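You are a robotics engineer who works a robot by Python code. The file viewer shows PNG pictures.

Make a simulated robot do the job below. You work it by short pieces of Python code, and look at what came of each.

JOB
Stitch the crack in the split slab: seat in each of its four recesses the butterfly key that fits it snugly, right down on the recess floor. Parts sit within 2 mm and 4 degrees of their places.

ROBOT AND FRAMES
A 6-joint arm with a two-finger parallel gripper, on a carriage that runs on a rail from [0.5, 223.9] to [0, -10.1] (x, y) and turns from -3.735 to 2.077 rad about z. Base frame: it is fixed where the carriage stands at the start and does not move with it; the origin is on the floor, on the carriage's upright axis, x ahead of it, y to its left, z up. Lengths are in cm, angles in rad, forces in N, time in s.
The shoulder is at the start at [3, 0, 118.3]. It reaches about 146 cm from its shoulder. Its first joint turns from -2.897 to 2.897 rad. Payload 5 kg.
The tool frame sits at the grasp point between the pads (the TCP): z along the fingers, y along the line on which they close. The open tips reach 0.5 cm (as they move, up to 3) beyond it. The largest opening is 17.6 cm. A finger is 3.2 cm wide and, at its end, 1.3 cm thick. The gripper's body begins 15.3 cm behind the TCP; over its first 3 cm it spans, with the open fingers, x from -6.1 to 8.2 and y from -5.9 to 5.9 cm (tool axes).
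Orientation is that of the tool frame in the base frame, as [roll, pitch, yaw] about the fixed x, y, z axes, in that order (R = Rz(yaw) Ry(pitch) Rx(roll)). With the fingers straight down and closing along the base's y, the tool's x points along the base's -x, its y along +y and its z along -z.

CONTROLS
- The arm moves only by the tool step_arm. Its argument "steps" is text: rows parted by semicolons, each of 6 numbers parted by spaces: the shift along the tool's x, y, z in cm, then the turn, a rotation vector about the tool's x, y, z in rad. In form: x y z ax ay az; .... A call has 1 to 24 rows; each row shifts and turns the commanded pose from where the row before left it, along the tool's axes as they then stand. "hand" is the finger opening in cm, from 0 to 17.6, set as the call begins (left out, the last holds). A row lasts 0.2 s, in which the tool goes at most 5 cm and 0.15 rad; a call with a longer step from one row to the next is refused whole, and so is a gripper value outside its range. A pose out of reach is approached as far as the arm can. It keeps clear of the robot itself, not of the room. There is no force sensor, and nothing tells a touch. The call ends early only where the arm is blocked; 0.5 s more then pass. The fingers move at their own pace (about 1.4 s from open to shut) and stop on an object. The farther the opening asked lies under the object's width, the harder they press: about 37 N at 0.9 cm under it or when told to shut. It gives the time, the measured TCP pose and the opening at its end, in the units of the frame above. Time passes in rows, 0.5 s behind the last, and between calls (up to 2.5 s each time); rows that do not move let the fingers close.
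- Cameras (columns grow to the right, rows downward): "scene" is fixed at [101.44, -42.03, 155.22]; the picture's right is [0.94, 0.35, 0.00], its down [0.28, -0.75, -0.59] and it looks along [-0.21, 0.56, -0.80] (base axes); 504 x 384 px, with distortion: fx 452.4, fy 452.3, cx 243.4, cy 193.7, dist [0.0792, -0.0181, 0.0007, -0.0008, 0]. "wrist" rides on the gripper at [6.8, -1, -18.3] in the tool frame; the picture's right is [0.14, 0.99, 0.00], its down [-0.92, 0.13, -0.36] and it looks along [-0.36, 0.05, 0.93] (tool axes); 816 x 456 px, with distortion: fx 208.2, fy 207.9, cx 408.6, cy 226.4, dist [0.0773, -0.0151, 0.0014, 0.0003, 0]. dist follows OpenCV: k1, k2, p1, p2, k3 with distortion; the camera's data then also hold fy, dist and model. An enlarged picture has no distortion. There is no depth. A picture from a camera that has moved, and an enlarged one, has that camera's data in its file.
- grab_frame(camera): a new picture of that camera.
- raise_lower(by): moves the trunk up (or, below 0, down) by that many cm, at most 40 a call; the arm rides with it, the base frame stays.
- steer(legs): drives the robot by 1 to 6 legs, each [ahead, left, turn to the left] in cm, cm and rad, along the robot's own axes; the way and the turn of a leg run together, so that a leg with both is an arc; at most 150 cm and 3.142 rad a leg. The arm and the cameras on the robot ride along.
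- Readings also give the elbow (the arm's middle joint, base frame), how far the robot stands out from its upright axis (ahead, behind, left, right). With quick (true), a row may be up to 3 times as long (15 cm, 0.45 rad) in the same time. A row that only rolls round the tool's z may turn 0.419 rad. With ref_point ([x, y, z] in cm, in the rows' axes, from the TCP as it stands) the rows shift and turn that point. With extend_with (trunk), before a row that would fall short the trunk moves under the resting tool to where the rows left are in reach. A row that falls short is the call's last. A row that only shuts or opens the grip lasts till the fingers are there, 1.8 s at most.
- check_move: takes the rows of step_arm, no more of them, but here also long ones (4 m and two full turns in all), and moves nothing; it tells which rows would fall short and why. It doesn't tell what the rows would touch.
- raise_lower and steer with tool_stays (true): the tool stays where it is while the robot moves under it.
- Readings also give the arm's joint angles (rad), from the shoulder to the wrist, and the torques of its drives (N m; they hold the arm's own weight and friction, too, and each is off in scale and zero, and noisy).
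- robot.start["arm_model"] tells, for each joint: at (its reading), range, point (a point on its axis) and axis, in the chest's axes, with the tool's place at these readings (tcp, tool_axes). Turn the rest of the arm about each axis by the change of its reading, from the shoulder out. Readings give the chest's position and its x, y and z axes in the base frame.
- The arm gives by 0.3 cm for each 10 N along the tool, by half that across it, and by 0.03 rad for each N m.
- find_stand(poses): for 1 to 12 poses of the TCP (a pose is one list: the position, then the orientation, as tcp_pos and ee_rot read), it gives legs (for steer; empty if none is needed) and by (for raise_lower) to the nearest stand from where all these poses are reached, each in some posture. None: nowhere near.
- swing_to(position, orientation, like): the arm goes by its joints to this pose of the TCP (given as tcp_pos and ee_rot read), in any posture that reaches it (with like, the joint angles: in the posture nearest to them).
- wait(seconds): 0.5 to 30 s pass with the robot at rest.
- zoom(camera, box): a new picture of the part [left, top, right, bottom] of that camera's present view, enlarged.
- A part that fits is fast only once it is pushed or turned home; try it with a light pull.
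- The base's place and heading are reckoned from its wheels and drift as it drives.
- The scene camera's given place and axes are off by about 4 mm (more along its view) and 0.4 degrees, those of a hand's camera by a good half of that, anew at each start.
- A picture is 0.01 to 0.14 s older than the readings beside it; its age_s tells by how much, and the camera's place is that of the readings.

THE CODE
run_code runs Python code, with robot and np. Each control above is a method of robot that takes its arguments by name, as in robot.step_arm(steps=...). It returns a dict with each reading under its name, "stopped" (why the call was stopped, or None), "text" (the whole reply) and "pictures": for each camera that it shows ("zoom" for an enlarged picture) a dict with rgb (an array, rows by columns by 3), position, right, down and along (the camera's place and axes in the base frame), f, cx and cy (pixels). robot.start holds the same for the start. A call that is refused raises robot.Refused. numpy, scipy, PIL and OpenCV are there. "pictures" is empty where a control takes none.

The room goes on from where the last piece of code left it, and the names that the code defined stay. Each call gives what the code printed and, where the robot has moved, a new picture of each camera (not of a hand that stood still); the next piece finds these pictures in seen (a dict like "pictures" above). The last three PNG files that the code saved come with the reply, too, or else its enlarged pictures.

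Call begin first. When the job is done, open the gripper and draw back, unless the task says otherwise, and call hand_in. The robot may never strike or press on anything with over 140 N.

Request:
begin()

```text
The code runs in /workdir/runs/start0.
time_s: 0.0
tcp_pos: [65.39, -1.0, 107.27]
ee_rot: [-3.141, 0.001, 3.141]
finger_gap: 17.59
joint angles: [0.016, 0.422, 0.0, 2.08, 0.0, 0.637, -0.016]
joint torques: [-2.23, -37.17, -6.1, -0.89, 0.01, 0.01, -1.08]
elbow: [33.62, -0.56, 175.85]
trunk travel left (down, up): [-15.0, 20.0]
robot x, y, heading: [0.19, -0.27, -0.001]
stands out: [71.5, 24.7, 246.9, 33.2]
chest position: [0.02, -0.05, 118.26]
chest axes: [[1.0, 0.0, 0.0], [0.0, 1.0, 0.0], [0.0, 0.0, 1.0]]
at 0 s; pictures: scene, wrist
```

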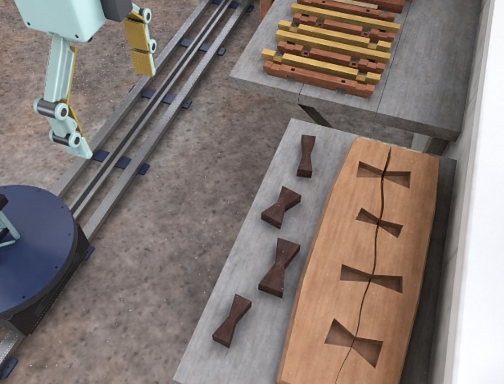

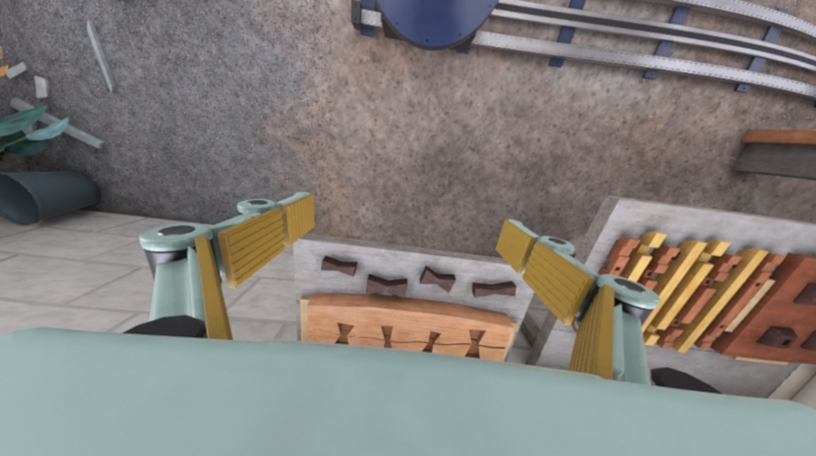

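```python
print(robot.start.keys())
print(robot.start['text'])
print(robot.start['arm_model'])
for k,v in robot.start['pictures'].items():
    print(k,{a:b for a,b in v.items() if a!='rgb'})
from PIL import Image
z=robot.zoom(camera='scene',box=[170,110,470,384])
print(z['text'])
print({a:b for a,b in z['pictures']['zoom'].items() if a!='rgb'}, z['pictures']['zoom']['rgb'].shape)
```

```text
dict_keys(['stopped', 'text', 'time_s', 'tcp_pos', 'ee_rot', 'finger_gap', 'joint angles', 'joint torques', 'elbow', 'trunk travel left (down, up)', 'robot x, y, heading', 'stands out', 'chest position', 'chest axes', 'pictures', 'arm_model'])
time_s: 0.0
tcp_pos: [65.39, -1.0, 107.27]
ee_rot: [-3.141, 0.001, 3.141]
finger_gap: 17.59
joint angles: [0.016, 0.422, 0.0, 2.08, 0.0, 0.637, -0.016]
joint torques: [-2.23, -37.17, -6.1, -0.89, 0.01, 0.01, -1.08]
elbow: [33.62, -0.56, 175.85]
trunk travel left (down, up): [-15.0, 20.0]
robot x, y, heading: [0.19, -0.27, -0.001]
stands out: [71.5, 24.7, 246.9, 33.2]
chest position: [0.02, -0.05, 118.26]
chest axes: [[1.0, 0.0, 0.0], [0.0, 1.0, 0.0], [0.0, 0.0, 1.0]]
{'at': [0.01553, 0.42289, 0.0, 2.08131, 0.0, 0.63739, -0.01553], 'range': [[-2.86234, 2.86234], [-1.46608, 2.05949], [0.0, 0.0], [0.03491, 2.56563], [-2.86234, 2.86234], [-2.00713, 2.00713], [-3.00197, 3.00197]], 'point': [[3.0, 0.0, -17.8], [3.0, 0.0, 0.0], [11.0, -0.12, 17.77], [33.76, -0.48, 57.39], [46.34, -0.67, 47.97], [65.37, -0.96, 22.26], [65.37, -0.96, 15.26]], 'axis': [[0.0, 0.0, -1.0], [0.0154, 0.9999, 0.0], [0.0, 0.0, 0.0], [0.0154, 0.9999, 0.0], [0.595, -0.0092, -0.8037], [0.0154, 0.9999, 0.0], [0.0, 0.0, -1.0]], 'slides': [False, False, False, False, False, False, False], 'tcp': [65.37, -0.96, -11.04], 'tool_axes': [[-1.0, -0.0001, 0.0], [-0.0001, 1.0, 0.0], [0.0, 0.0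, -1.0]]}
scene {'position': array([101.44, -42.03, 155.22]), 'right': array([0.9355, 0.3533, 0.    ]), 'down': array([ 0.2841, -0.7524, -0.5943]), 'along': array([-0.21  ,  0.556 , -0.8042]), 'f': 452.4, 'cx': 243.4, 'cy': 193.7, 'fy': 452.3, 'dist': array([ 0.0792, -0.0181,  0.0007, -0.0008,  0.    ]), 'model': 'radial', 'age_s': 0.11}
wrist {'position': array([ 58.74,  -1.96, 125.58]), 'right': array([-1.383e-01,  9.904e-01,  1.000e-04]), 'down': array([0.9229, 0.1288, 0.3629]), 'along': array([ 0.3594,  0.0503, -0.9318]), 'f': 208.2, 'cx': 408.6, 'cy': 226.4, 'fy': 207.9, 'dist': array([ 0.0773, -0.0151,  0.0014,  0.0003,  0.    ]), 'model': 'radial', 'age_s': 0.03}
1.41 times; it has an f, cx and cy of its own
{'position': array([101.44, -42.03, 155.22]), 'right': array([0.9355, 0.3533, 0.    ]), 'down': array([ 0.2841, -0.7524, -0.5943]), 'along': array([-0.21  ,  0.556 , -0.8042]), 'f': 639.6, 'cx': 146.2, 'cy': 117.8, 'age_s': 0.11} (383, 504, 3)
at 0 s; pictures: 002_zoom.png
```

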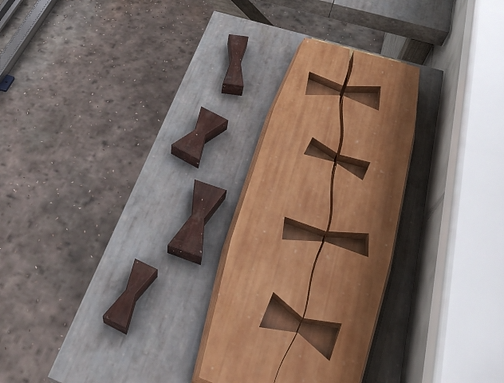

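```python
import cv2, json
from scipy.spatial.transform import Rotation as Rot
def K_of(p):
    return np.array([[p['f'],0,p['cx']],[0,p.get('fy',p['f']),p['cy']],[0,0,1.]])
def Rc(p): return np.array([p['right'],p['down'],p['along']],float)
def rays(p,uv):
    uv=np.array(uv,float).reshape(-1,1,2)
    d=p.get('dist',None)
    n=cv2.undistortPointsIter(uv,K_of(p),None if d is None else np.array(d,float),None,None,(cv2.TERM_CRITERIA_COUNT|cv2.TERM_CRITERIA_EPS,50,1e-10)).reshape(-1,2)
    v=np.c_[n,np.ones(len(n))]@Rc(p)
    return v/np.linalg.norm(v,axis=1,keepdims=True)
def onz(p,uv,z):
    r=rays(p,uv);o=np.array(p['position'],float)
    t=(z-o[2])/r[:,2]
    return o+r*t[:,None]
def proj(p,X):
    X=np.array(X,float).reshape(-1,3)
    c=(X-np.array(p['position']))@Rc(p).T
    x=c[:,0]/c[:,2];y=c[:,1]/c[:,2]
    d=p.get('dist',None)
    if d is not None:
        k1,k2,p1,p2,k3=d
        r2=x*x+y*y;s=1+k1*r2+k2*r2*r2+k3*r2**3
        x,y=x*s+2*p1*x*y+p2*(r2+2*x*x),y*s+p1*(r2+2*y*y)+2*p2*x*y
    return np.c_[p['f']*x+p['cx'],p.get('fy',p['f'])*y+p['cy']]
def tri(obs):
    A=np.zeros((3,3));b=np.zeros(3)
    for p,uv in obs:
        r=rays(p,uv)[0];M=np.eye(3)-np.outer(r,r);A+=M;b+=M@np.array(p['position'])
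    X=np.linalg.solve(A,b)
    return X,[np.round(proj(p,X)[0]-uv,1) for p,uv in obs]
S0=robot.start['pictures']['scene'];W0=robot.start['pictures']['wrist']
for a,b in [((231,319),(339,265)),((279,264),(387,283)),((281,204),(438,277)),((306,153),(494,288)),((292,118),(530,262)),((353,343),(344,335)),((383,175),(477,344))]:
    print(tri([(S0,a),(W0,b)]))
z=robot.zoom(camera='wrist',box=[280,220,560,370])
```

```text
(array([ 89.19669177, -15.4726282 ,  79.63250723]), [array([ 0.3, -0.2]), array([-0.2, -0.2])])
(array([93.49499184, -2.71196395, 79.31996314]), [array([-1. ,  0.8]), array([0.6, 0.7])])
(array([89.69438461, 10.31715441, 79.46416437]), [array([-0.9,  0.9]), array([0.8, 0.7])])
(array([90.69570021, 25.34020018, 79.64074029]), [array([-0.6,  0.9]), array([0.9, 0.7])])
(array([83.83532209, 35.17645625, 77.30636318]), [array([-3.8,  6.1]), array([6.3, 4.4])])
(array([109.36358416, -12.81976755,  81.96403982]), [array([ 0.9, -0.9]), array([-0.5, -0.5])])
(array([107.6475    ,  23.86485465,  81.72162169]), [array([ 0.7, -1.2]), array([-0.9, -0.8])])
at 0 s; pictures: 003_zoom.png
```

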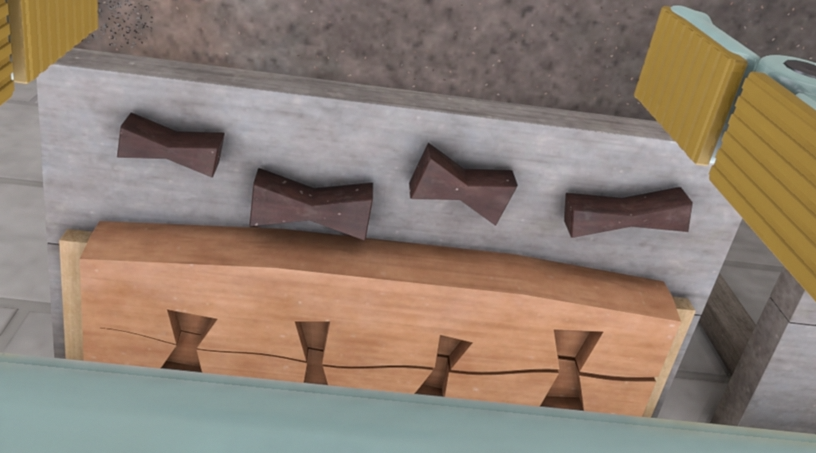

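```python
state={'last':robot.start}
def pose(r=None):
    r=r or state['last']
    return np.array(r['tcp_pos'],float),Rot.from_euler('xyz',r['ee_rot']).as_matrix()
def Rdown(yaw):  # yaw=0: tool x=-X, y=+Y
    return Rot.from_euler('z',yaw).as_matrix()@np.diag([-1.,1,-1])
def plan_rows(p0,R0,p1,R1,step=4.0,astep=0.12,nmin=1):
    d=p1-p0;rv=Rot.from_matrix(R0.T@R1).as_rotvec()
    n=max(nmin,int(np.ceil(np.linalg.norm(d)/step)),int(np.ceil(np.linalg.norm(rv)/astep)))
    rows=[];R=R0.copy();dR=Rot.from_rotvec(rv/n).as_matrix()
    for i in range(n):
        rows.append(np.r_[R.T@d/n,rv/n]);R=R@dR
    return rows
def fmt(rows): return '; '.join(' '.join('%.5f'%v for v in r) for r in rows)
def show(r):
    p,R=pose(r)
    e=Rot.from_matrix(R@np.diag([-1.,1,-1])).as_euler('xyz')
    print('t',r['time_s'],'tcp',p,'tilt/yaw deg',np.round(np.degrees(e),2),'gap',r['finger_gap'],'stop',r['stopped'],'q',r['joint angles'],'tq',r['joint torques'])
cmd={'p':pose()[0],'R':pose()[1]}
def goto(p1,R1=None,hand=None,step=4.0,astep=0.12,nmin=1,hold=0,verbose=True):
    p1=np.array(p1,float);R1=cmd['R'] if R1 is None else R1
    rows=plan_rows(cmd['p'],cmd['R'],p1,R1,step,astep,nmin)+[np.zeros(6)]*hold
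    for i in range(0,len(rows),24):
        kw={} if hand is None else {'hand':hand}
        r=robot.step_arm(steps=fmt(rows[i:i+24]),**kw)
        state['last']=r
        if r['stopped']:
            print('STOPPED',r['text']);cmd['p'],cmd['R']=pose(r);return r
    cmd['p'],cmd['R']=p1,R1
    if verbose: show(r)
    return r
print(onz(S0,[(457,160),(292,118),(175,378),(440,160)],77.3))
r=goto([90,5,102],Rdown(0))
print(r['text'])
```

```text
[[122.35134898  37.4328058   77.3       ]
 [ 84.06829885  37.49154709  77.3       ]
 [ 83.86446678 -26.98320967  77.3       ]
 [118.89233032  36.14681744  77.3       ]]
t 1.9 tcp [ 89.92   5.07 102.12] tilt/yaw deg [-0.15  0.69 -0.03] gap 17.59 stop None q [-0.059, 0.77, 0.0, 1.491, -0.002, 0.894, 0.061] tq [-2.2, -54.57, -5.42, -4.87, 0.13, 0.67, -1.16]
time_s: 1.9
tcp_pos: [89.92, 5.07, 102.12]
ee_rot: [-3.139, -0.012, 3.141]
finger_gap: 17.59
joint angles: [-0.059, 0.77, 0.0, 1.491, -0.002, 0.894, 0.061]
joint torques: [-2.2, -54.57, -5.42, -4.87, 0.13, 0.67, -1.16]
elbow: [51.46, 2.85, 161.68]
joints allow a turn about the tool's z of: [2.967, -2.967]
trunk travel left (down, up): [-15.0, 20.0]
robot x, y, heading: [0.19, -0.27, -0.001]
stands out: [96.3, 24.7, 246.9, 33.2]
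chest position: [-0.02, -0.06, 118.26]
chest axes: [[1.0, 0.0, 0.0004], [0.0, 1.0, 0.0001], [-0.0004, -0.0001, 1.0]]
at 2 s; pictures: scene, wrist
```

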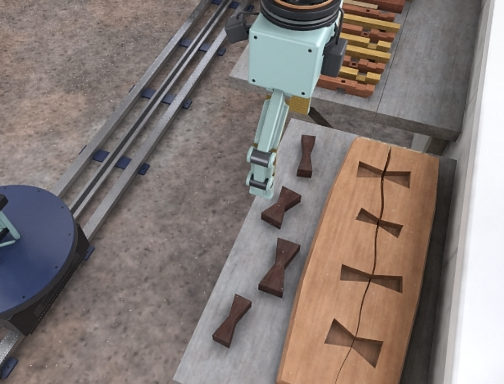

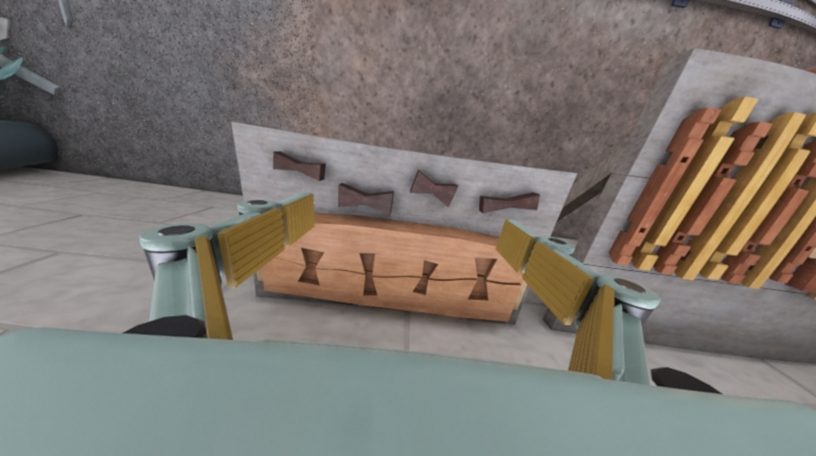

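```python
import pickle
r=robot.wait(seconds=1.0);state['last']=r;show(r)
views=[]
def snap(X,half=8.0,tag='',cam='wrist',base=None,minw=136):
    if base is None:
        base=robot.grab_frame(camera=cam)['pictures'][cam]
    X=np.array(X,float)
    pts=np.array([X+[a*half,b*half,0] for a,b in [(1,0),(-1,0),(0,1),(0,-1)]])
    uv=proj(base,pts);c=proj(base,X)[0]
    H,W=base['rgb'].shape[:2]
    w=max(np.abs(uv[:,0]-c[0]).max()*2,np.abs(uv[:,1]-c[1]).max()*2*W/H,W/6.)
    w=min(w,W);h=w*H/W
    l=np.clip(c[0]-w/2,0,W-w);t=np.clip(c[1]-h/2,0,H-h)
    z=robot.zoom(camera=cam,box=[int(round(l)),int(round(t)),int(round(l+w)),int(round(t+h))])
    p=dict(z['pictures']['zoom']);p['tag']=tag;p['cam']=cam;p['tcp'],p['Rt']=pose();p['id']=len(views)
    views.append(p);return p
KP=[[89.2,-15.5,80],[93.5,-2.7,80],[89.7,10.3,80],[90.7,25.3,80]]
RP=[[109.4,-12.8,82],[108.5,0,82],[108.5,12,82],[107.6,23.9,82]]
b=robot.grab_frame(camera='wrist');print(b['text']);b=b['pictures']['wrist']
print({a:v for a,v in b.items() if a!='rgb'})
ims=[]
for i in range(4): ims.append(snap(KP[i],tag='K%d'%i,base=b))
for i in range(4): ims.append(snap(RP[i],tag='R%d'%i,base=b))
def mosaic(ims,name,cols=2):
    a=[p['rgb'] if isinstance(p,dict) else p for p in ims]
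    h=max(x.shape[0] for x in a);w=max(x.shape[1] for x in a)
    rows=(len(a)+cols-1)//cols
    M=np.zeros((rows*h,cols*w,3),np.uint8)
    for i,x in enumerate(a): M[(i//cols)*h:(i//cols)*h+x.shape[0],(i%cols)*w:(i%cols)*w+x.shape[1]]=x
    Image.fromarray(M).save(name)
mosaic(ims[:4],'k.png');mosaic(ims[4:],'r.png')
```

```text
t 2.9 tcp [ 89.95   5.17 101.9 ] tilt/yaw deg [-0.03  0.    0.03] gap 17.59 stop None q [-0.059, 0.764, 0.0, 1.506, 0.0, 0.873, 0.059] tq [-2.94, -56.08, -7.26, -4.94, 0.02, 0.08, -1.16]
taken
{'position': array([ 83.13,   4.17, 120.35]), 'right': array([-1.406e-01,  9.901e-01,  8.000e-04]), 'down': array([0.9232, 0.1308, 0.3615]), 'along': array([ 0.3578,  0.0516, -0.9324]), 'f': 208.2, 'cx': 408.6, 'cy': 226.4, 'fy': 207.9, 'dist': array([ 0.0773, -0.0151,  0.0014,  0.0003,  0.    ]), 'model': 'radial', 'age_s': 0.049}
at 3 s; pictures: scene, wrist, k.png, r.png
```

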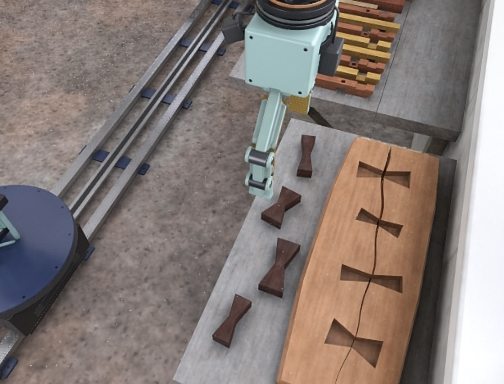

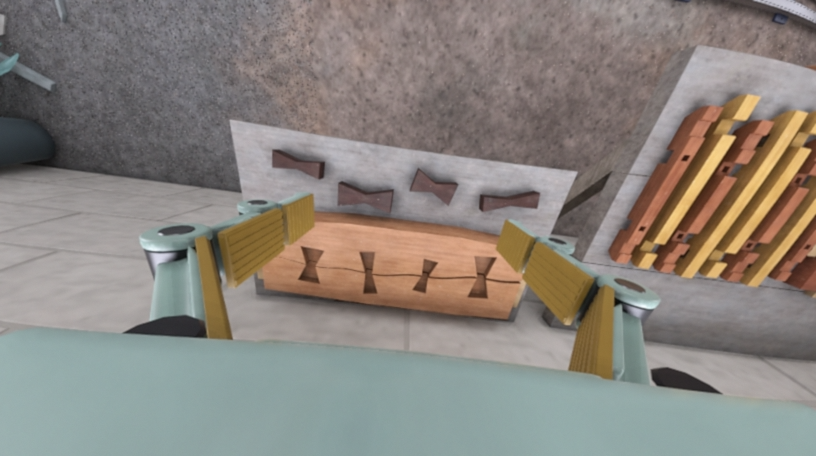

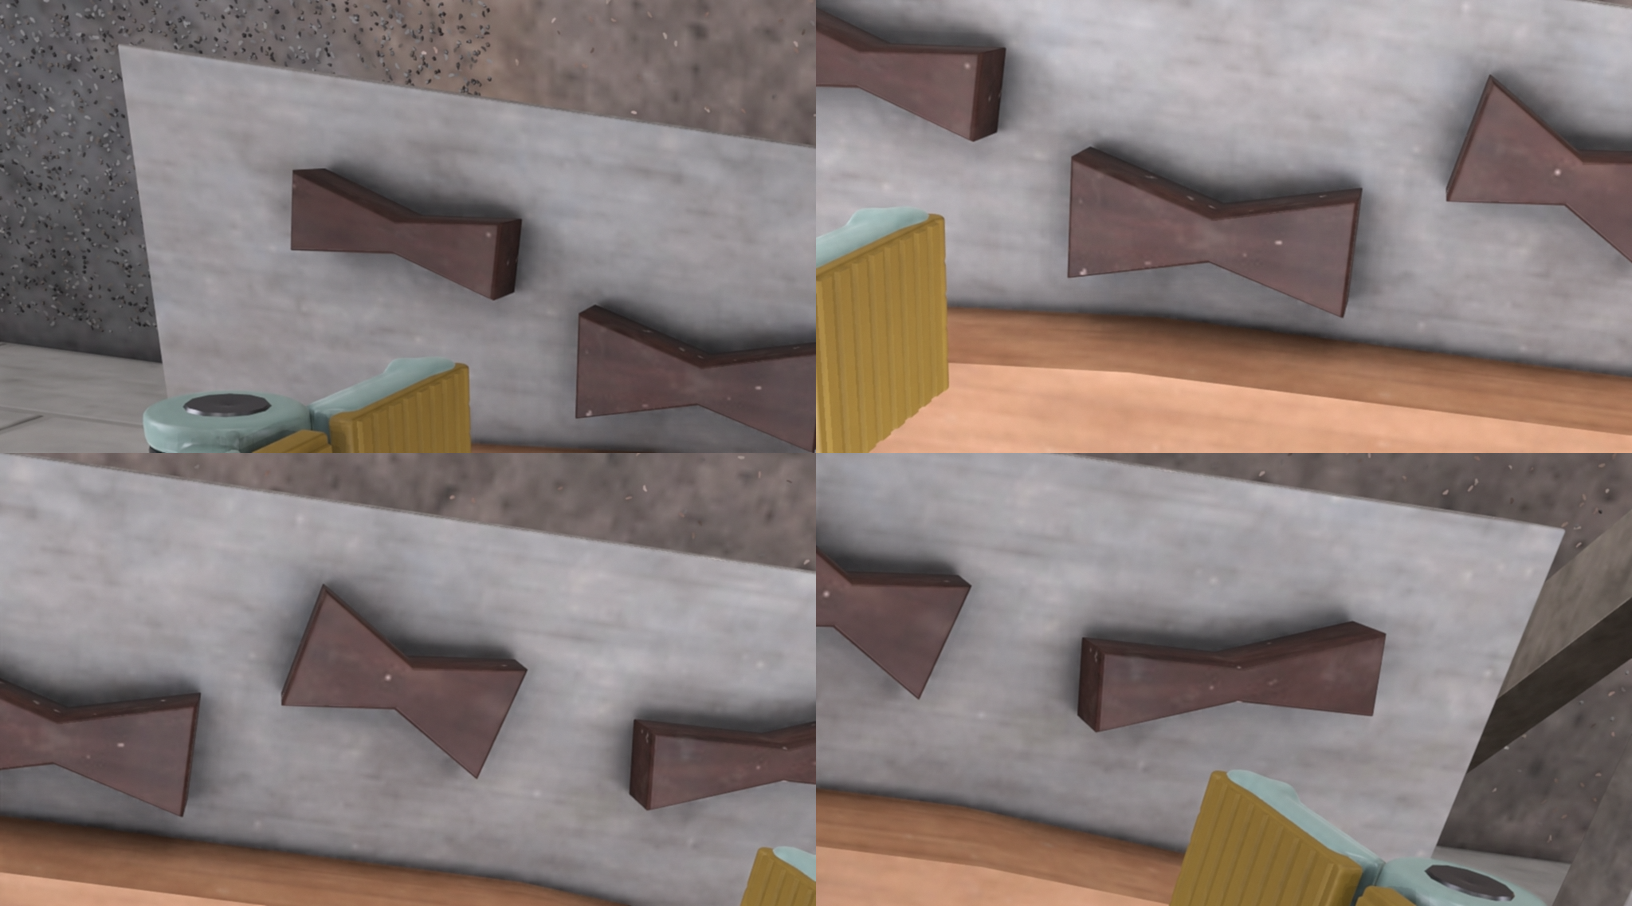

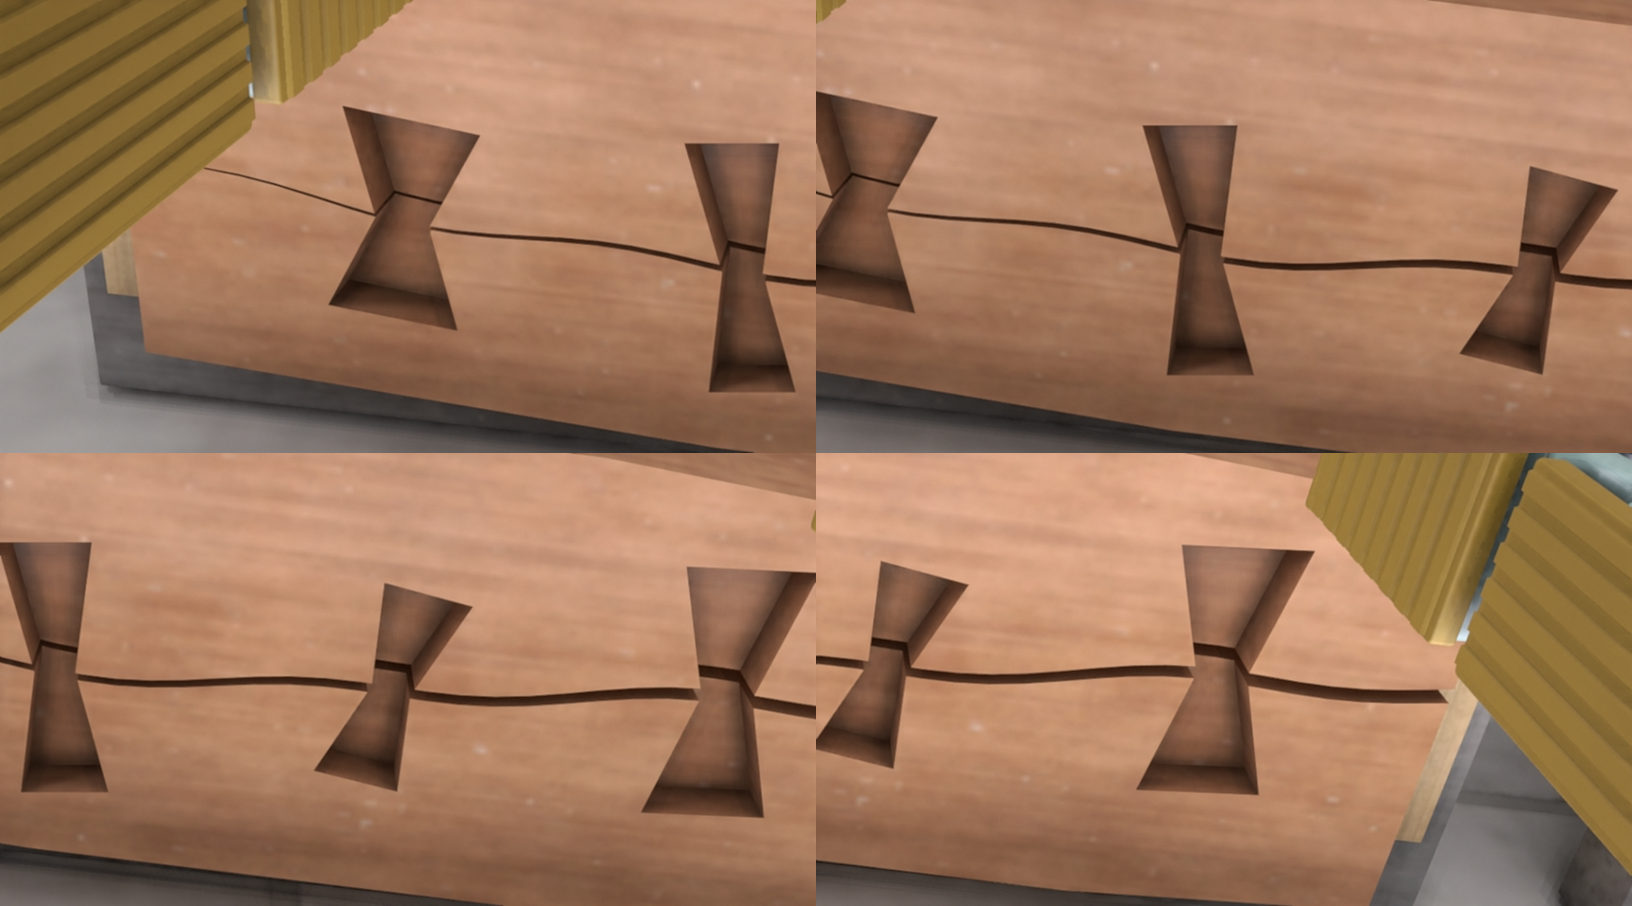

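```python
import time
clicks={'K0':[(293,176),(396,222),(498,226),(493,299),(394,253),(291,249)],
'K1':[(1072,158),(1213,219),(1356,197),(1343,317),(1210,262),(1068,277)],
'K2':[(323,590),(412,669),(526,670),(477,778),(394,709),(282,705)],
'K3':[(1103,653),(1243,667),(1385,634),(1372,715),(1240,701),(1098,731)],
'R0':[(343,106),(375,215),(329,304),(457,330),(431,229),(480,135)],
'R1':[(1143,125),(1178,249),(1167,375),(1254,375),(1223,260),(1237,125)],
'R2':[(385,583),(367,686),(314,770),(397,791),(414,694),(472,607)],
'R3':[(1182,545),(1191,670),(1136,789),(1258,795),(1250,678),(1314,551)]}
def bow(q):
    x,y,z,a,L,W,w=q[:7]
    P=np.array([[-L/2,-W/2],[0,-w/2],[L/2,-W/2],[L/2,W/2],[0,w/2],[-L/2,W/2]])
    c,s=np.cos(a),np.sin(a)
    return np.c_[P@np.array([[c,s],[-s,c]])+[x,y],np.full(6,z)]
def fitbow(P):
    c=P.mean(0);ax=(P[2]+P[3]-P[0]-P[5])/2
    return np.array([c[0],c[1],c[2],np.arctan2(ax[1],ax[0]),np.linalg.norm(ax),(np.linalg.norm(P[0]-P[5])+np.linalg.norm(P[2]-P[3]))/2,np.linalg.norm(P[1]-P[4])])
obj={}
for i,(k,c) in enumerate(clicks.items()):
    c=np.array(c,float)-[816*(i%2),453*((i%4)//2)]
    P=onz(views[i],c,80.0 if k[0]=='K' else 81.9)
    obj[k]=fitbow(P);print(k,np.round(obj[k],2),np.round(np.degrees(obj[k][3]),1))
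zs=robot.zoom(camera='scene',box=[340,60,504,384])
print(robot.check_move(steps=fmt(plan_rows(cmd['p'],cmd['R'],np.array([109,-13,84.]),Rdown(np.pi/2),step=15,astep=.5)))['text'])
```

```text
K0 [ 89.65 -15.57  80.     1.47   8.14   2.95   1.26] 84.1
K1 [94.   -2.89 80.    1.57 10.41  4.59  1.65] 89.8
K2 [90.05 10.1  80.    1.35  8.26  4.53  1.65] 77.4
K3 [90.87 25.5  80.    1.78 10.39  3.09  1.32] 101.8
R0 [ 1.0944e+02 -1.2760e+01  8.1900e+01 -1.0000e-01  8.2800e+00  4.6400e+00
  1.9700e+00] -5.9
R1 [109.87  -0.68  81.9    0.14  10.55   3.25   1.65] 8.1
R2 [108.95  11.41  81.9   -0.16   8.29   3.25   1.74] -8.9
R3 [1.0753e+02 2.3510e+01 8.1900e+01 9.0000e-02 1.0530e+01 4.6600e+00
 2.2200e+00] 5.1
every row is in reach
at 3 s; pictures: scene, wrist, 017_zoom.png
```

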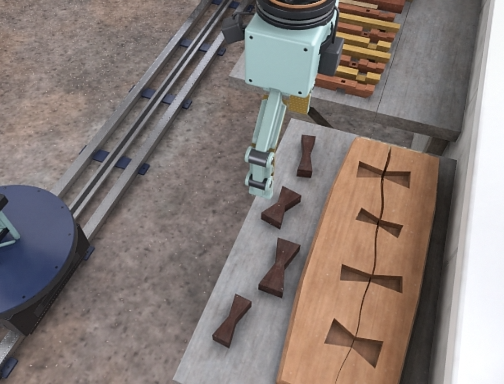

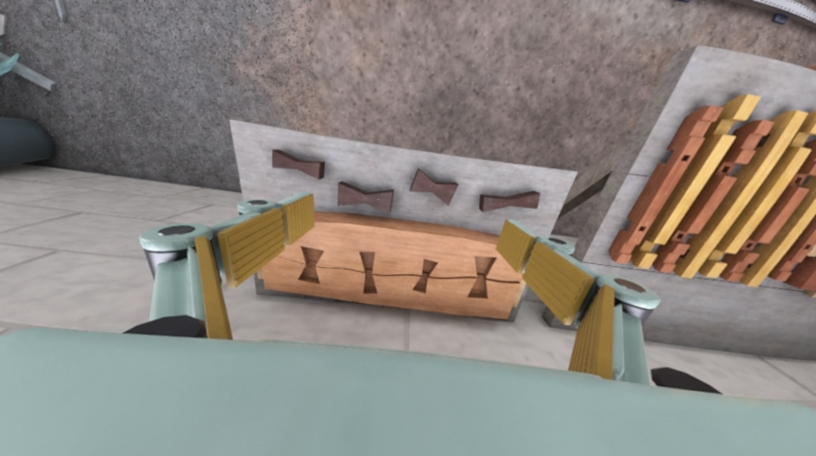

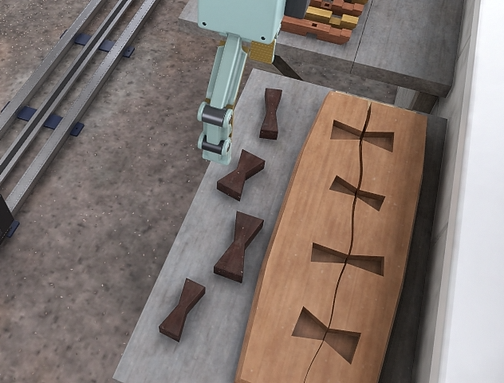

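```python
bases=[]
def settle(t=1.2):
    r=robot.wait(seconds=t);state['last']=r;return r
for v in views: v['grp']=0
bases.append(b)
def survey(names,half=6.5):
    bb=robot.grab_frame(camera='wrist')['pictures']['wrist'];g=len(bases);bases.append(bb)
    out=[]
    for k in names:
        p=snap(obj[k][:3],half=half,tag=k,base=bb);p['grp']=g;out.append(p)
    return out
goto([92,-7,95],Rdown(0));show(settle())
a=survey(['K0','K1','K2','R0','R1','R2'])
goto([92,19,95],Rdown(0));show(settle())
a2=survey(['K1','K2','K3','R1','R2','R3'])
mosaic(a,'a.png');mosaic(a2,'b.png')
```

```text
t 4.2 tcp [91.95 -6.85 95.06] tilt/yaw deg [ 0.55  0.29 -0.03] gap 17.59 stop None q [0.08, 0.859, 0.0, 1.468, 0.01, 0.819, -0.087] tq [-0.21, -57.77, -5.93, -3.07, 0.14, 0.47, -1.34]
t 5.4 tcp [91.95 -6.9  95.05] tilt/yaw deg [-0.03 -0.06  0.03] gap 17.59 stop None q [0.077, 0.857, 0.0, 1.473, 0.0, 0.812, -0.077] tq [-2.02, -59.53, -6.87, -5.54, 0.02, 0.02, -1.21]
t 7.2 tcp [91.99 19.14 94.97] tilt/yaw deg [-0.61 -0.06 -0.15] gap 17.59 stop None q [-0.215, 0.881, 0.0, 1.417, -0.012, 0.846, 0.223] tq [-1.68, -60.05, -5.32, -4.66, -0.48, 0.17, -0.94]
t 8.4 tcp [91.97 19.12 94.98] tilt/yaw deg [ 0.03 -0.11 -0.03] gap 17.59 stop None q [-0.211, 0.88, 0.0, 1.421, 0.0, 0.841, 0.211] tq [-1.49, -60.56, -5.34, -3.15, -0.09, 0.03, -1.06]
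at 8 s; pictures: scene, wrist, a.png, b.png
```

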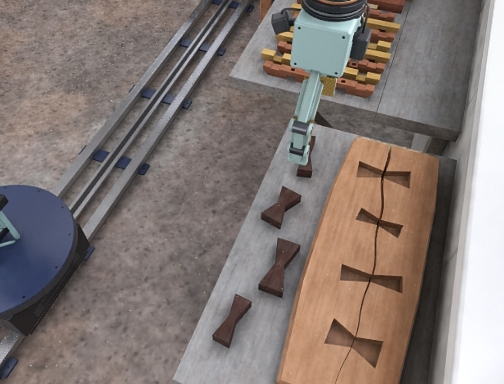

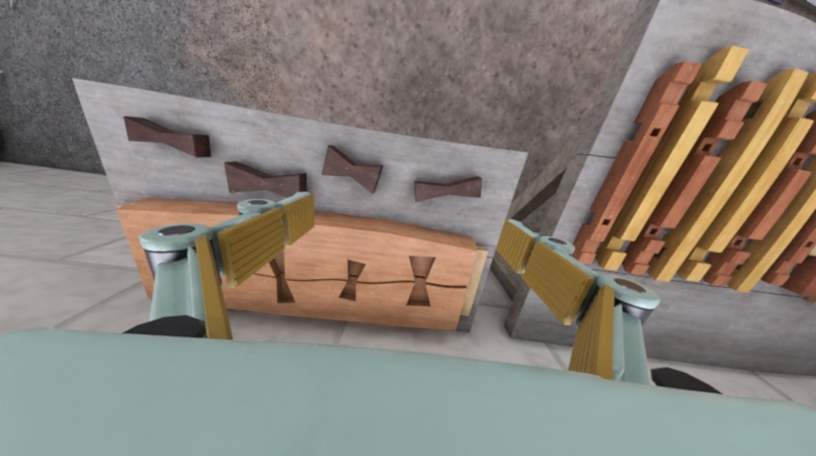

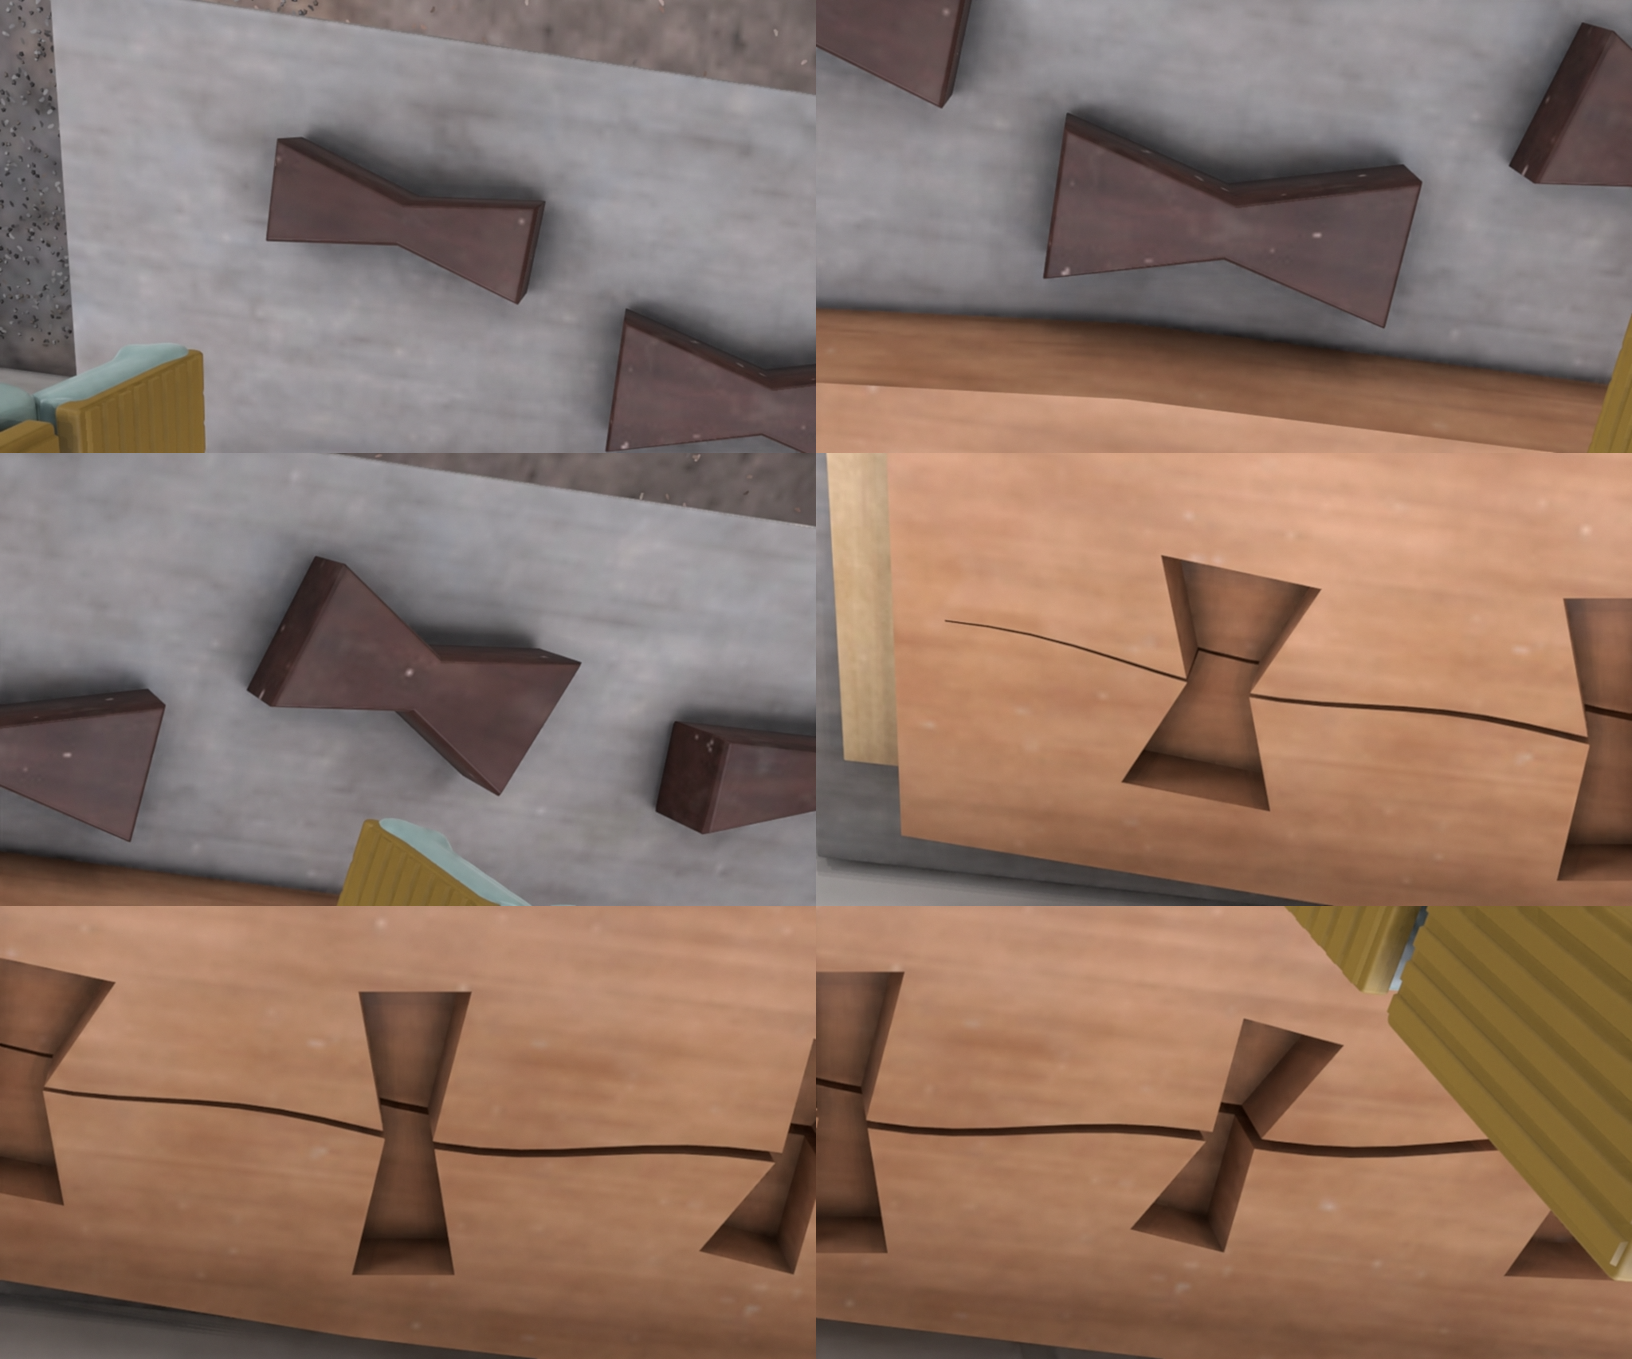

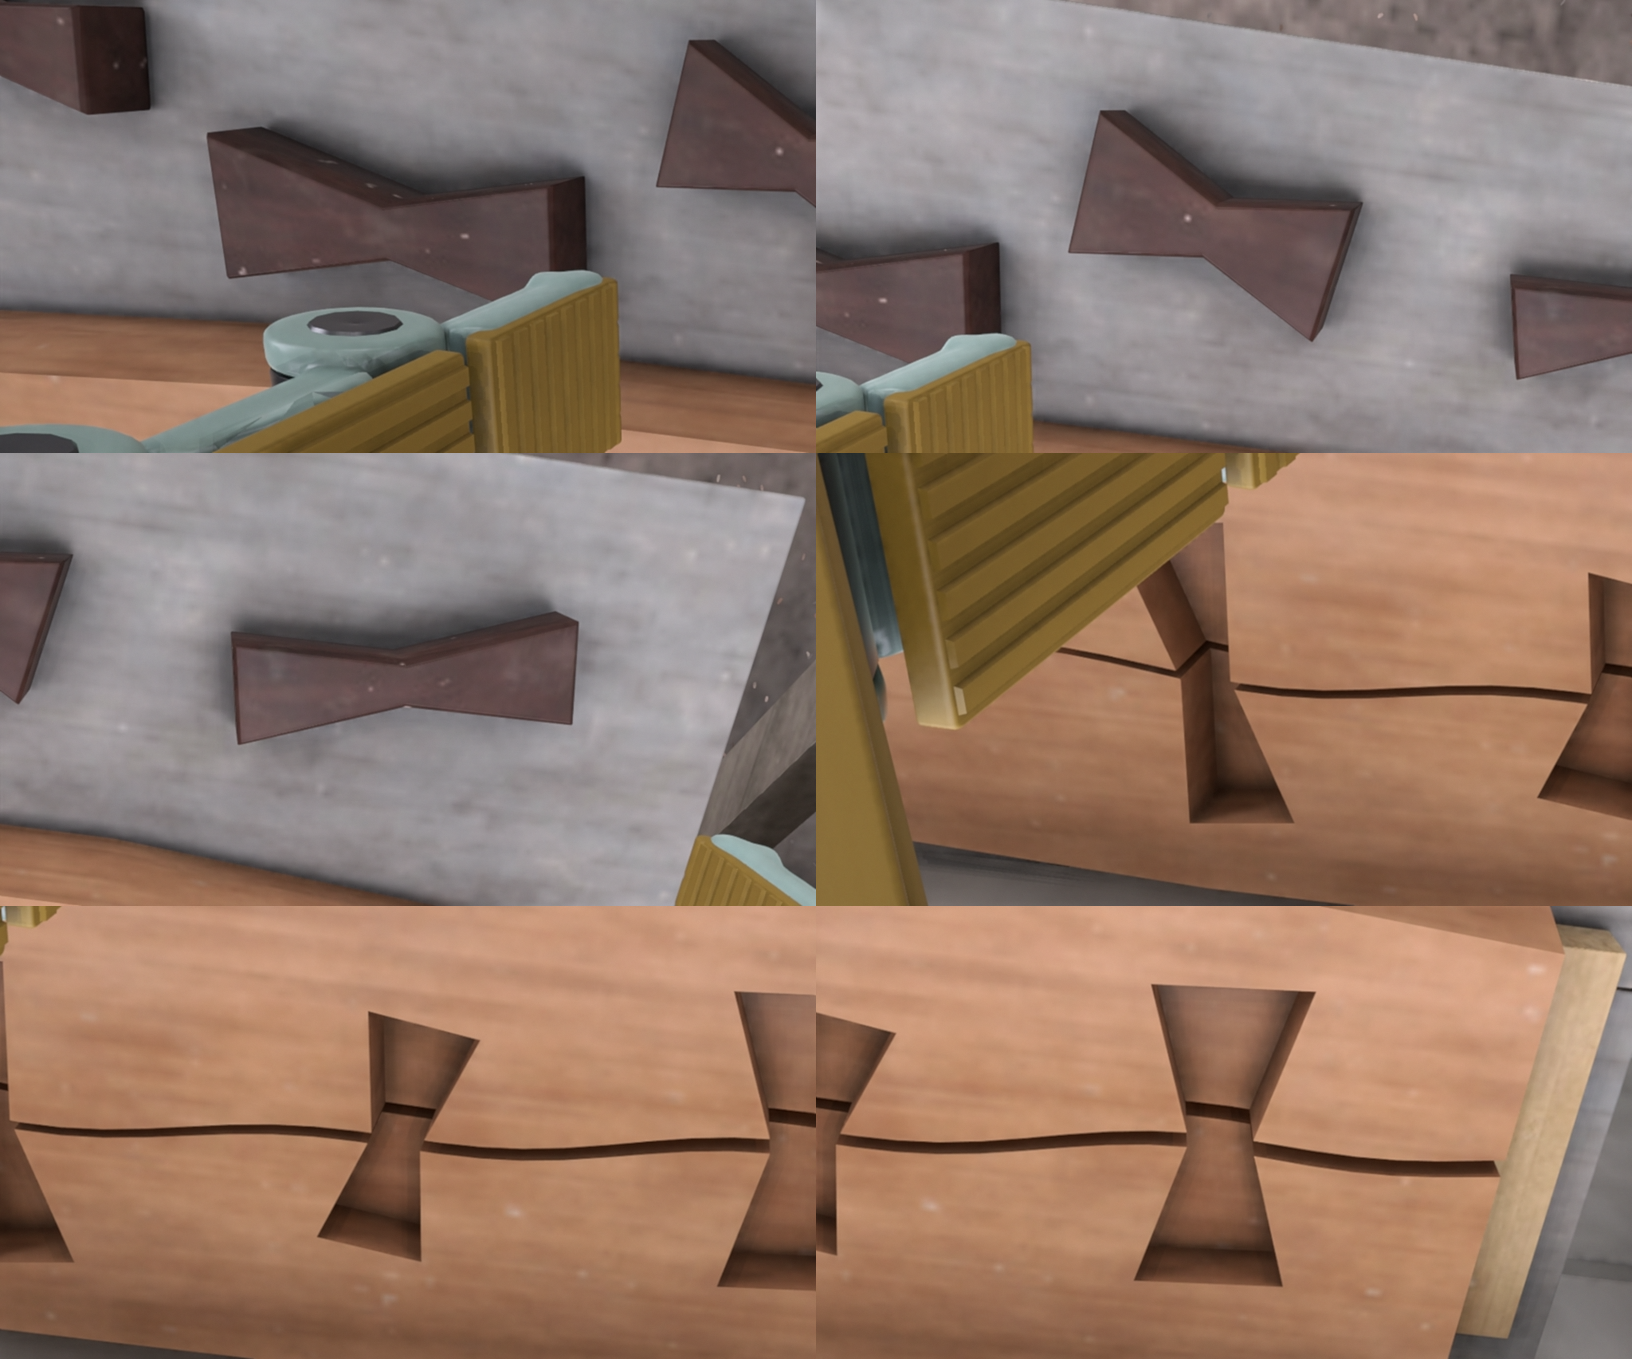

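```python
goto([100,16,95],Rdown(np.pi/2));show(settle())
a=survey(['R1','R2','R3','K3'])
goto([100,-8,95],Rdown(np.pi/2));show(settle())
a+=survey(['R0','R1','K0','K1'])
mosaic(a,'a.png')
```

```text
t 11.6 tcp [99.83 16.05 95.04] tilt/yaw deg [-3.000e-02  0.000e+00  9.016e+01] gap 17.59 stop None q [-0.162, 0.983, 0.0, 1.175, 0.002, 0.984, -1.414] tq [-0.27, -65.14, -6.34, -5.45, -0.03, 0.22, -1.17]
t 12.8 tcp [100.    16.03  94.99] tilt/yaw deg [-0.15 -0.11 89.99] gap 17.59 stop None q [-0.164, 0.983, 0.0, 1.175, 0.002, 0.983, -1.408] tq [-2.38, -64.01, -5.79, -5.28, 0.04, -0.08, -1.25]
t 14.4 tcp [99.98 -7.83 94.98] tilt/yaw deg [-0.15 -0.57 90.05] gap 17.59 stop None q [0.086, 0.969, 0.0, 1.21, 0.014, 0.963, -1.665] tq [-0.01, -63.38, -6.46, -4.84, 0.51, -0.07, -1.38]
t 15.6 tcp [99.97 -7.85 94.93] tilt/yaw deg [-3.00e-02 -1.10e-01  9.01e+01] gap 17.59 stop None q [0.082, 0.967, 0.0, 1.211, 0.002, 0.962, -1.655] tq [-2.72, -63.66, -6.2, -4.37, 0.07, -0.12, -1.02]
at 16 s; pictures: scene, wrist, a.png
```

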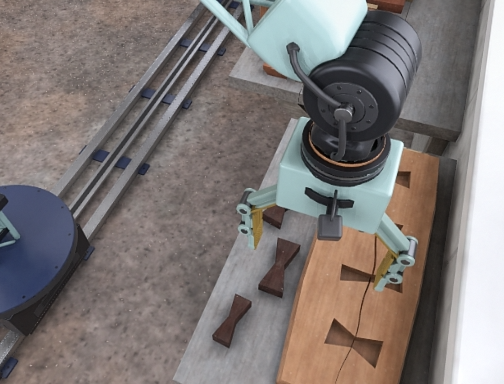

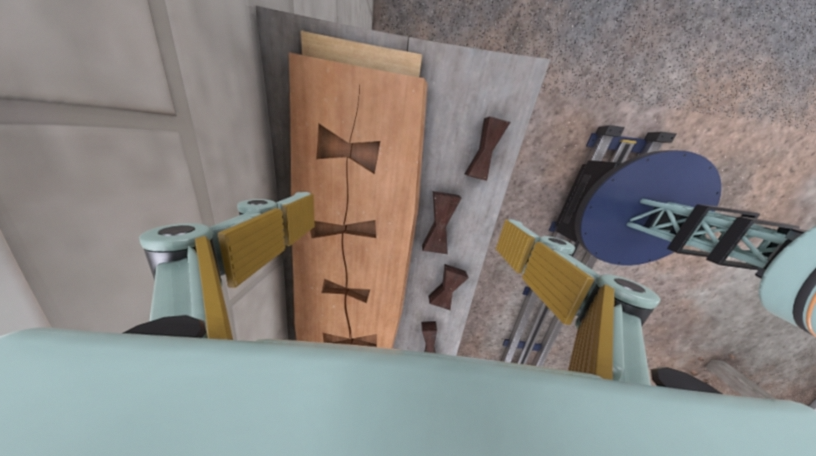

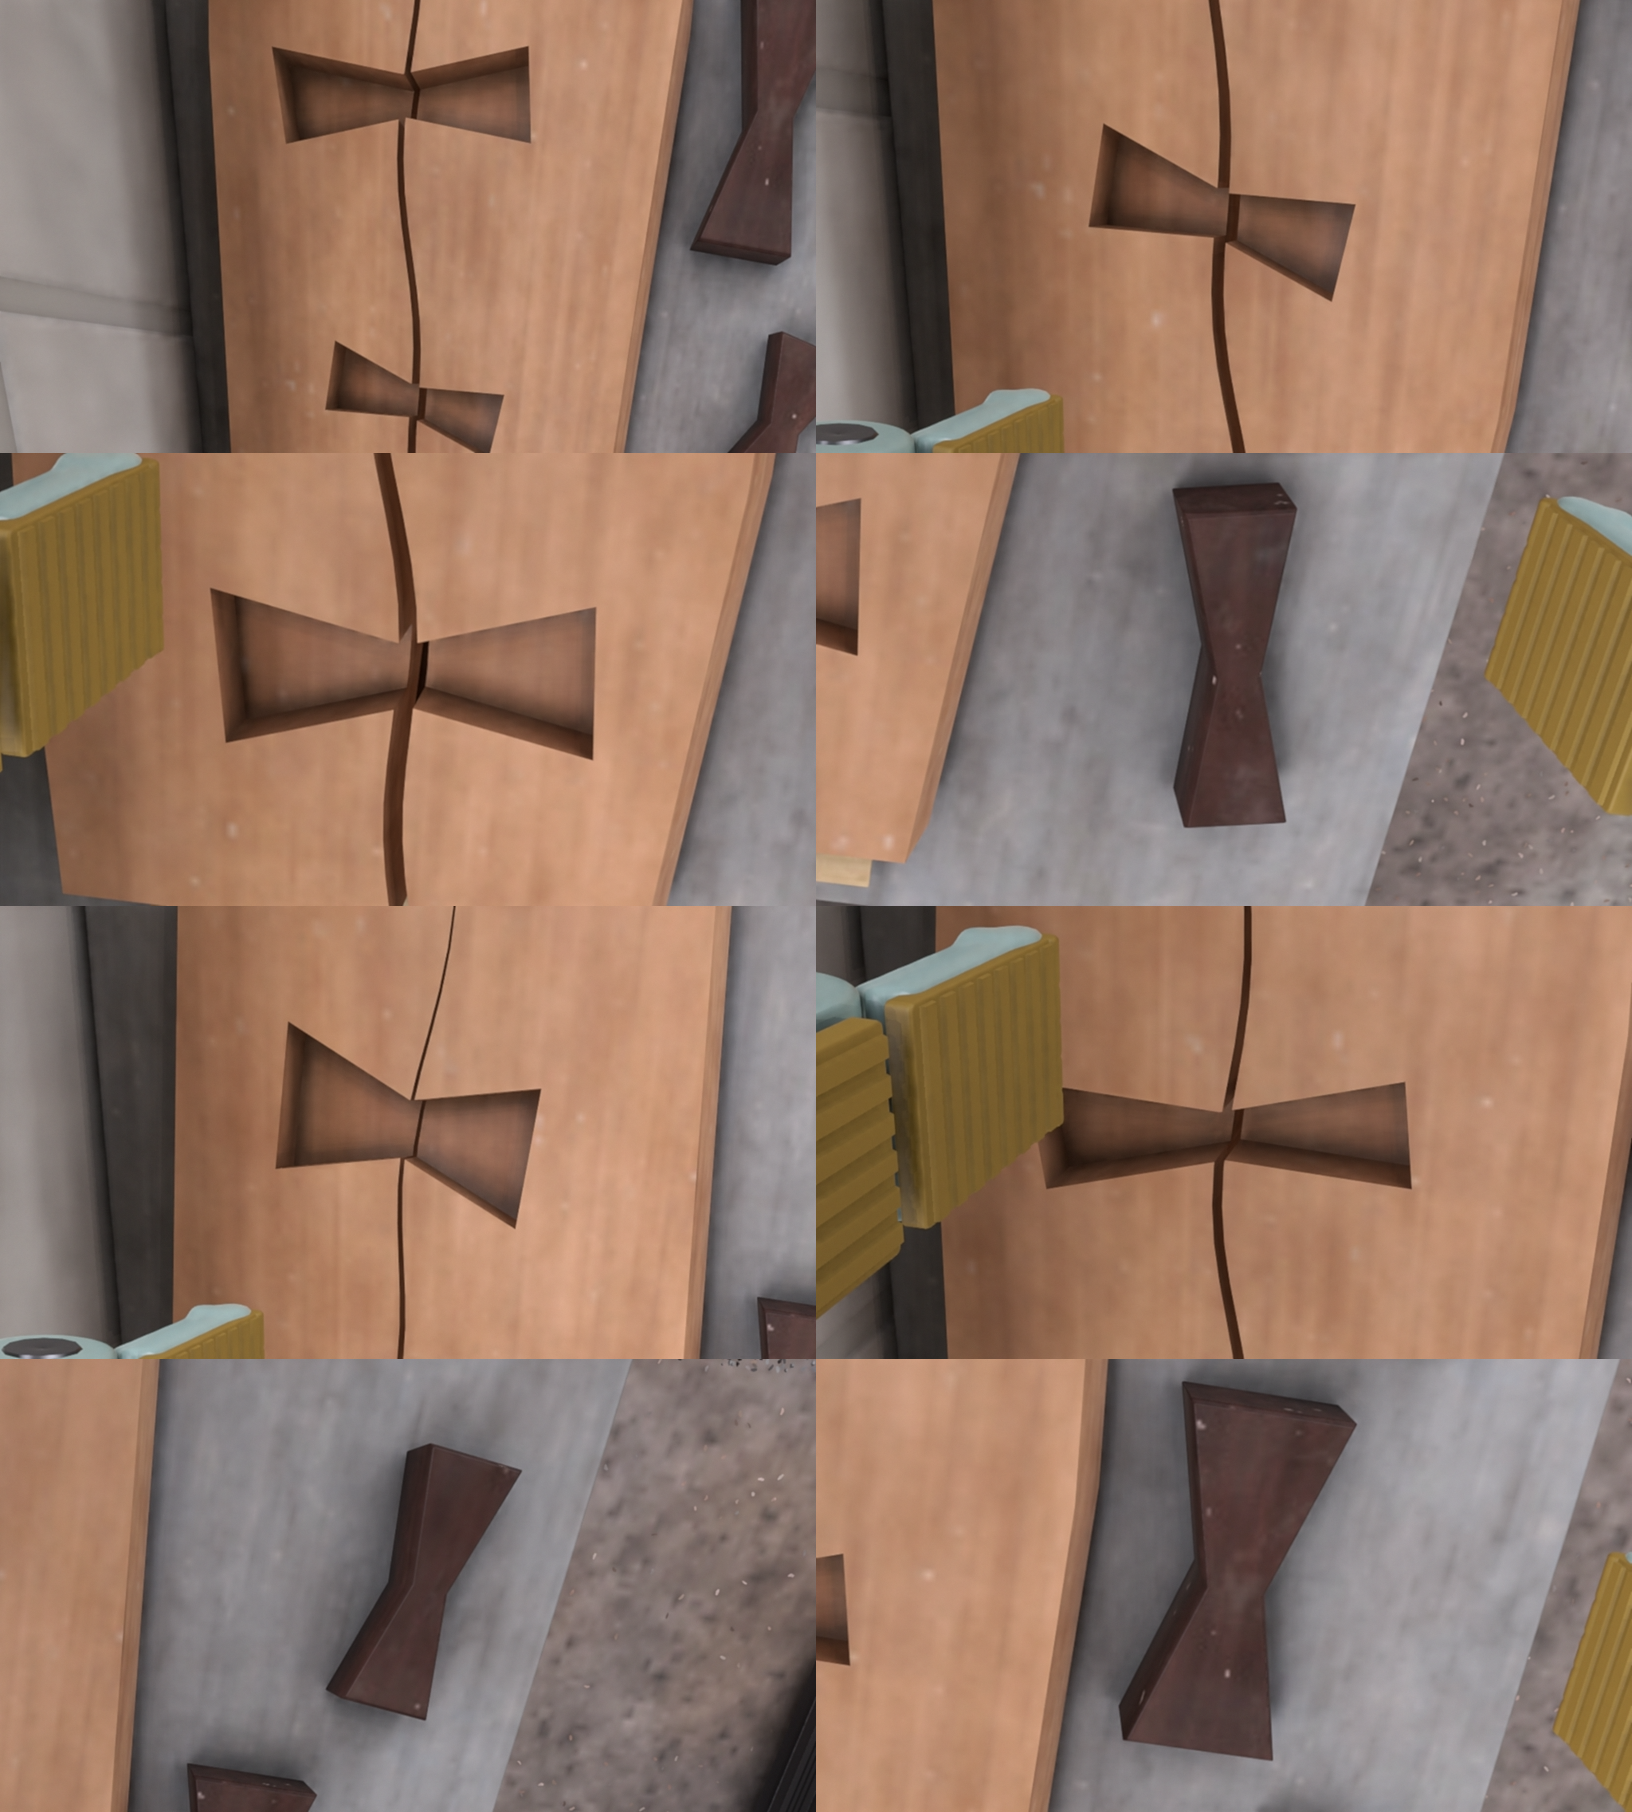

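```python
Wb=bases[-1]
z1=robot.zoom(camera='wrist',box=[0,130,360,331])['pictures']['zoom']
sc=robot.grab_frame(camera='scene')['pictures']['scene']
Image.fromarray(cv2.resize(sc['rgb'][:, 330:],None,fx=3,fy=3,interpolation=cv2.INTER_CUBIC)).save('s.png')
Image.fromarray(z1['rgb']).save('w.png')
print(onz(Wb,[(257,6),(275,190),(287,320),(547,58)],77.3))
```

```text
[[121.85399618 -27.48371909  77.3       ]
 [122.38301308  -4.23737434  77.3       ]
 [122.07699755  24.32844117  77.3       ]
 [ 83.93582689 -27.5629549   77.3       ]]
at 16 s; pictures: s.png, w.png
```

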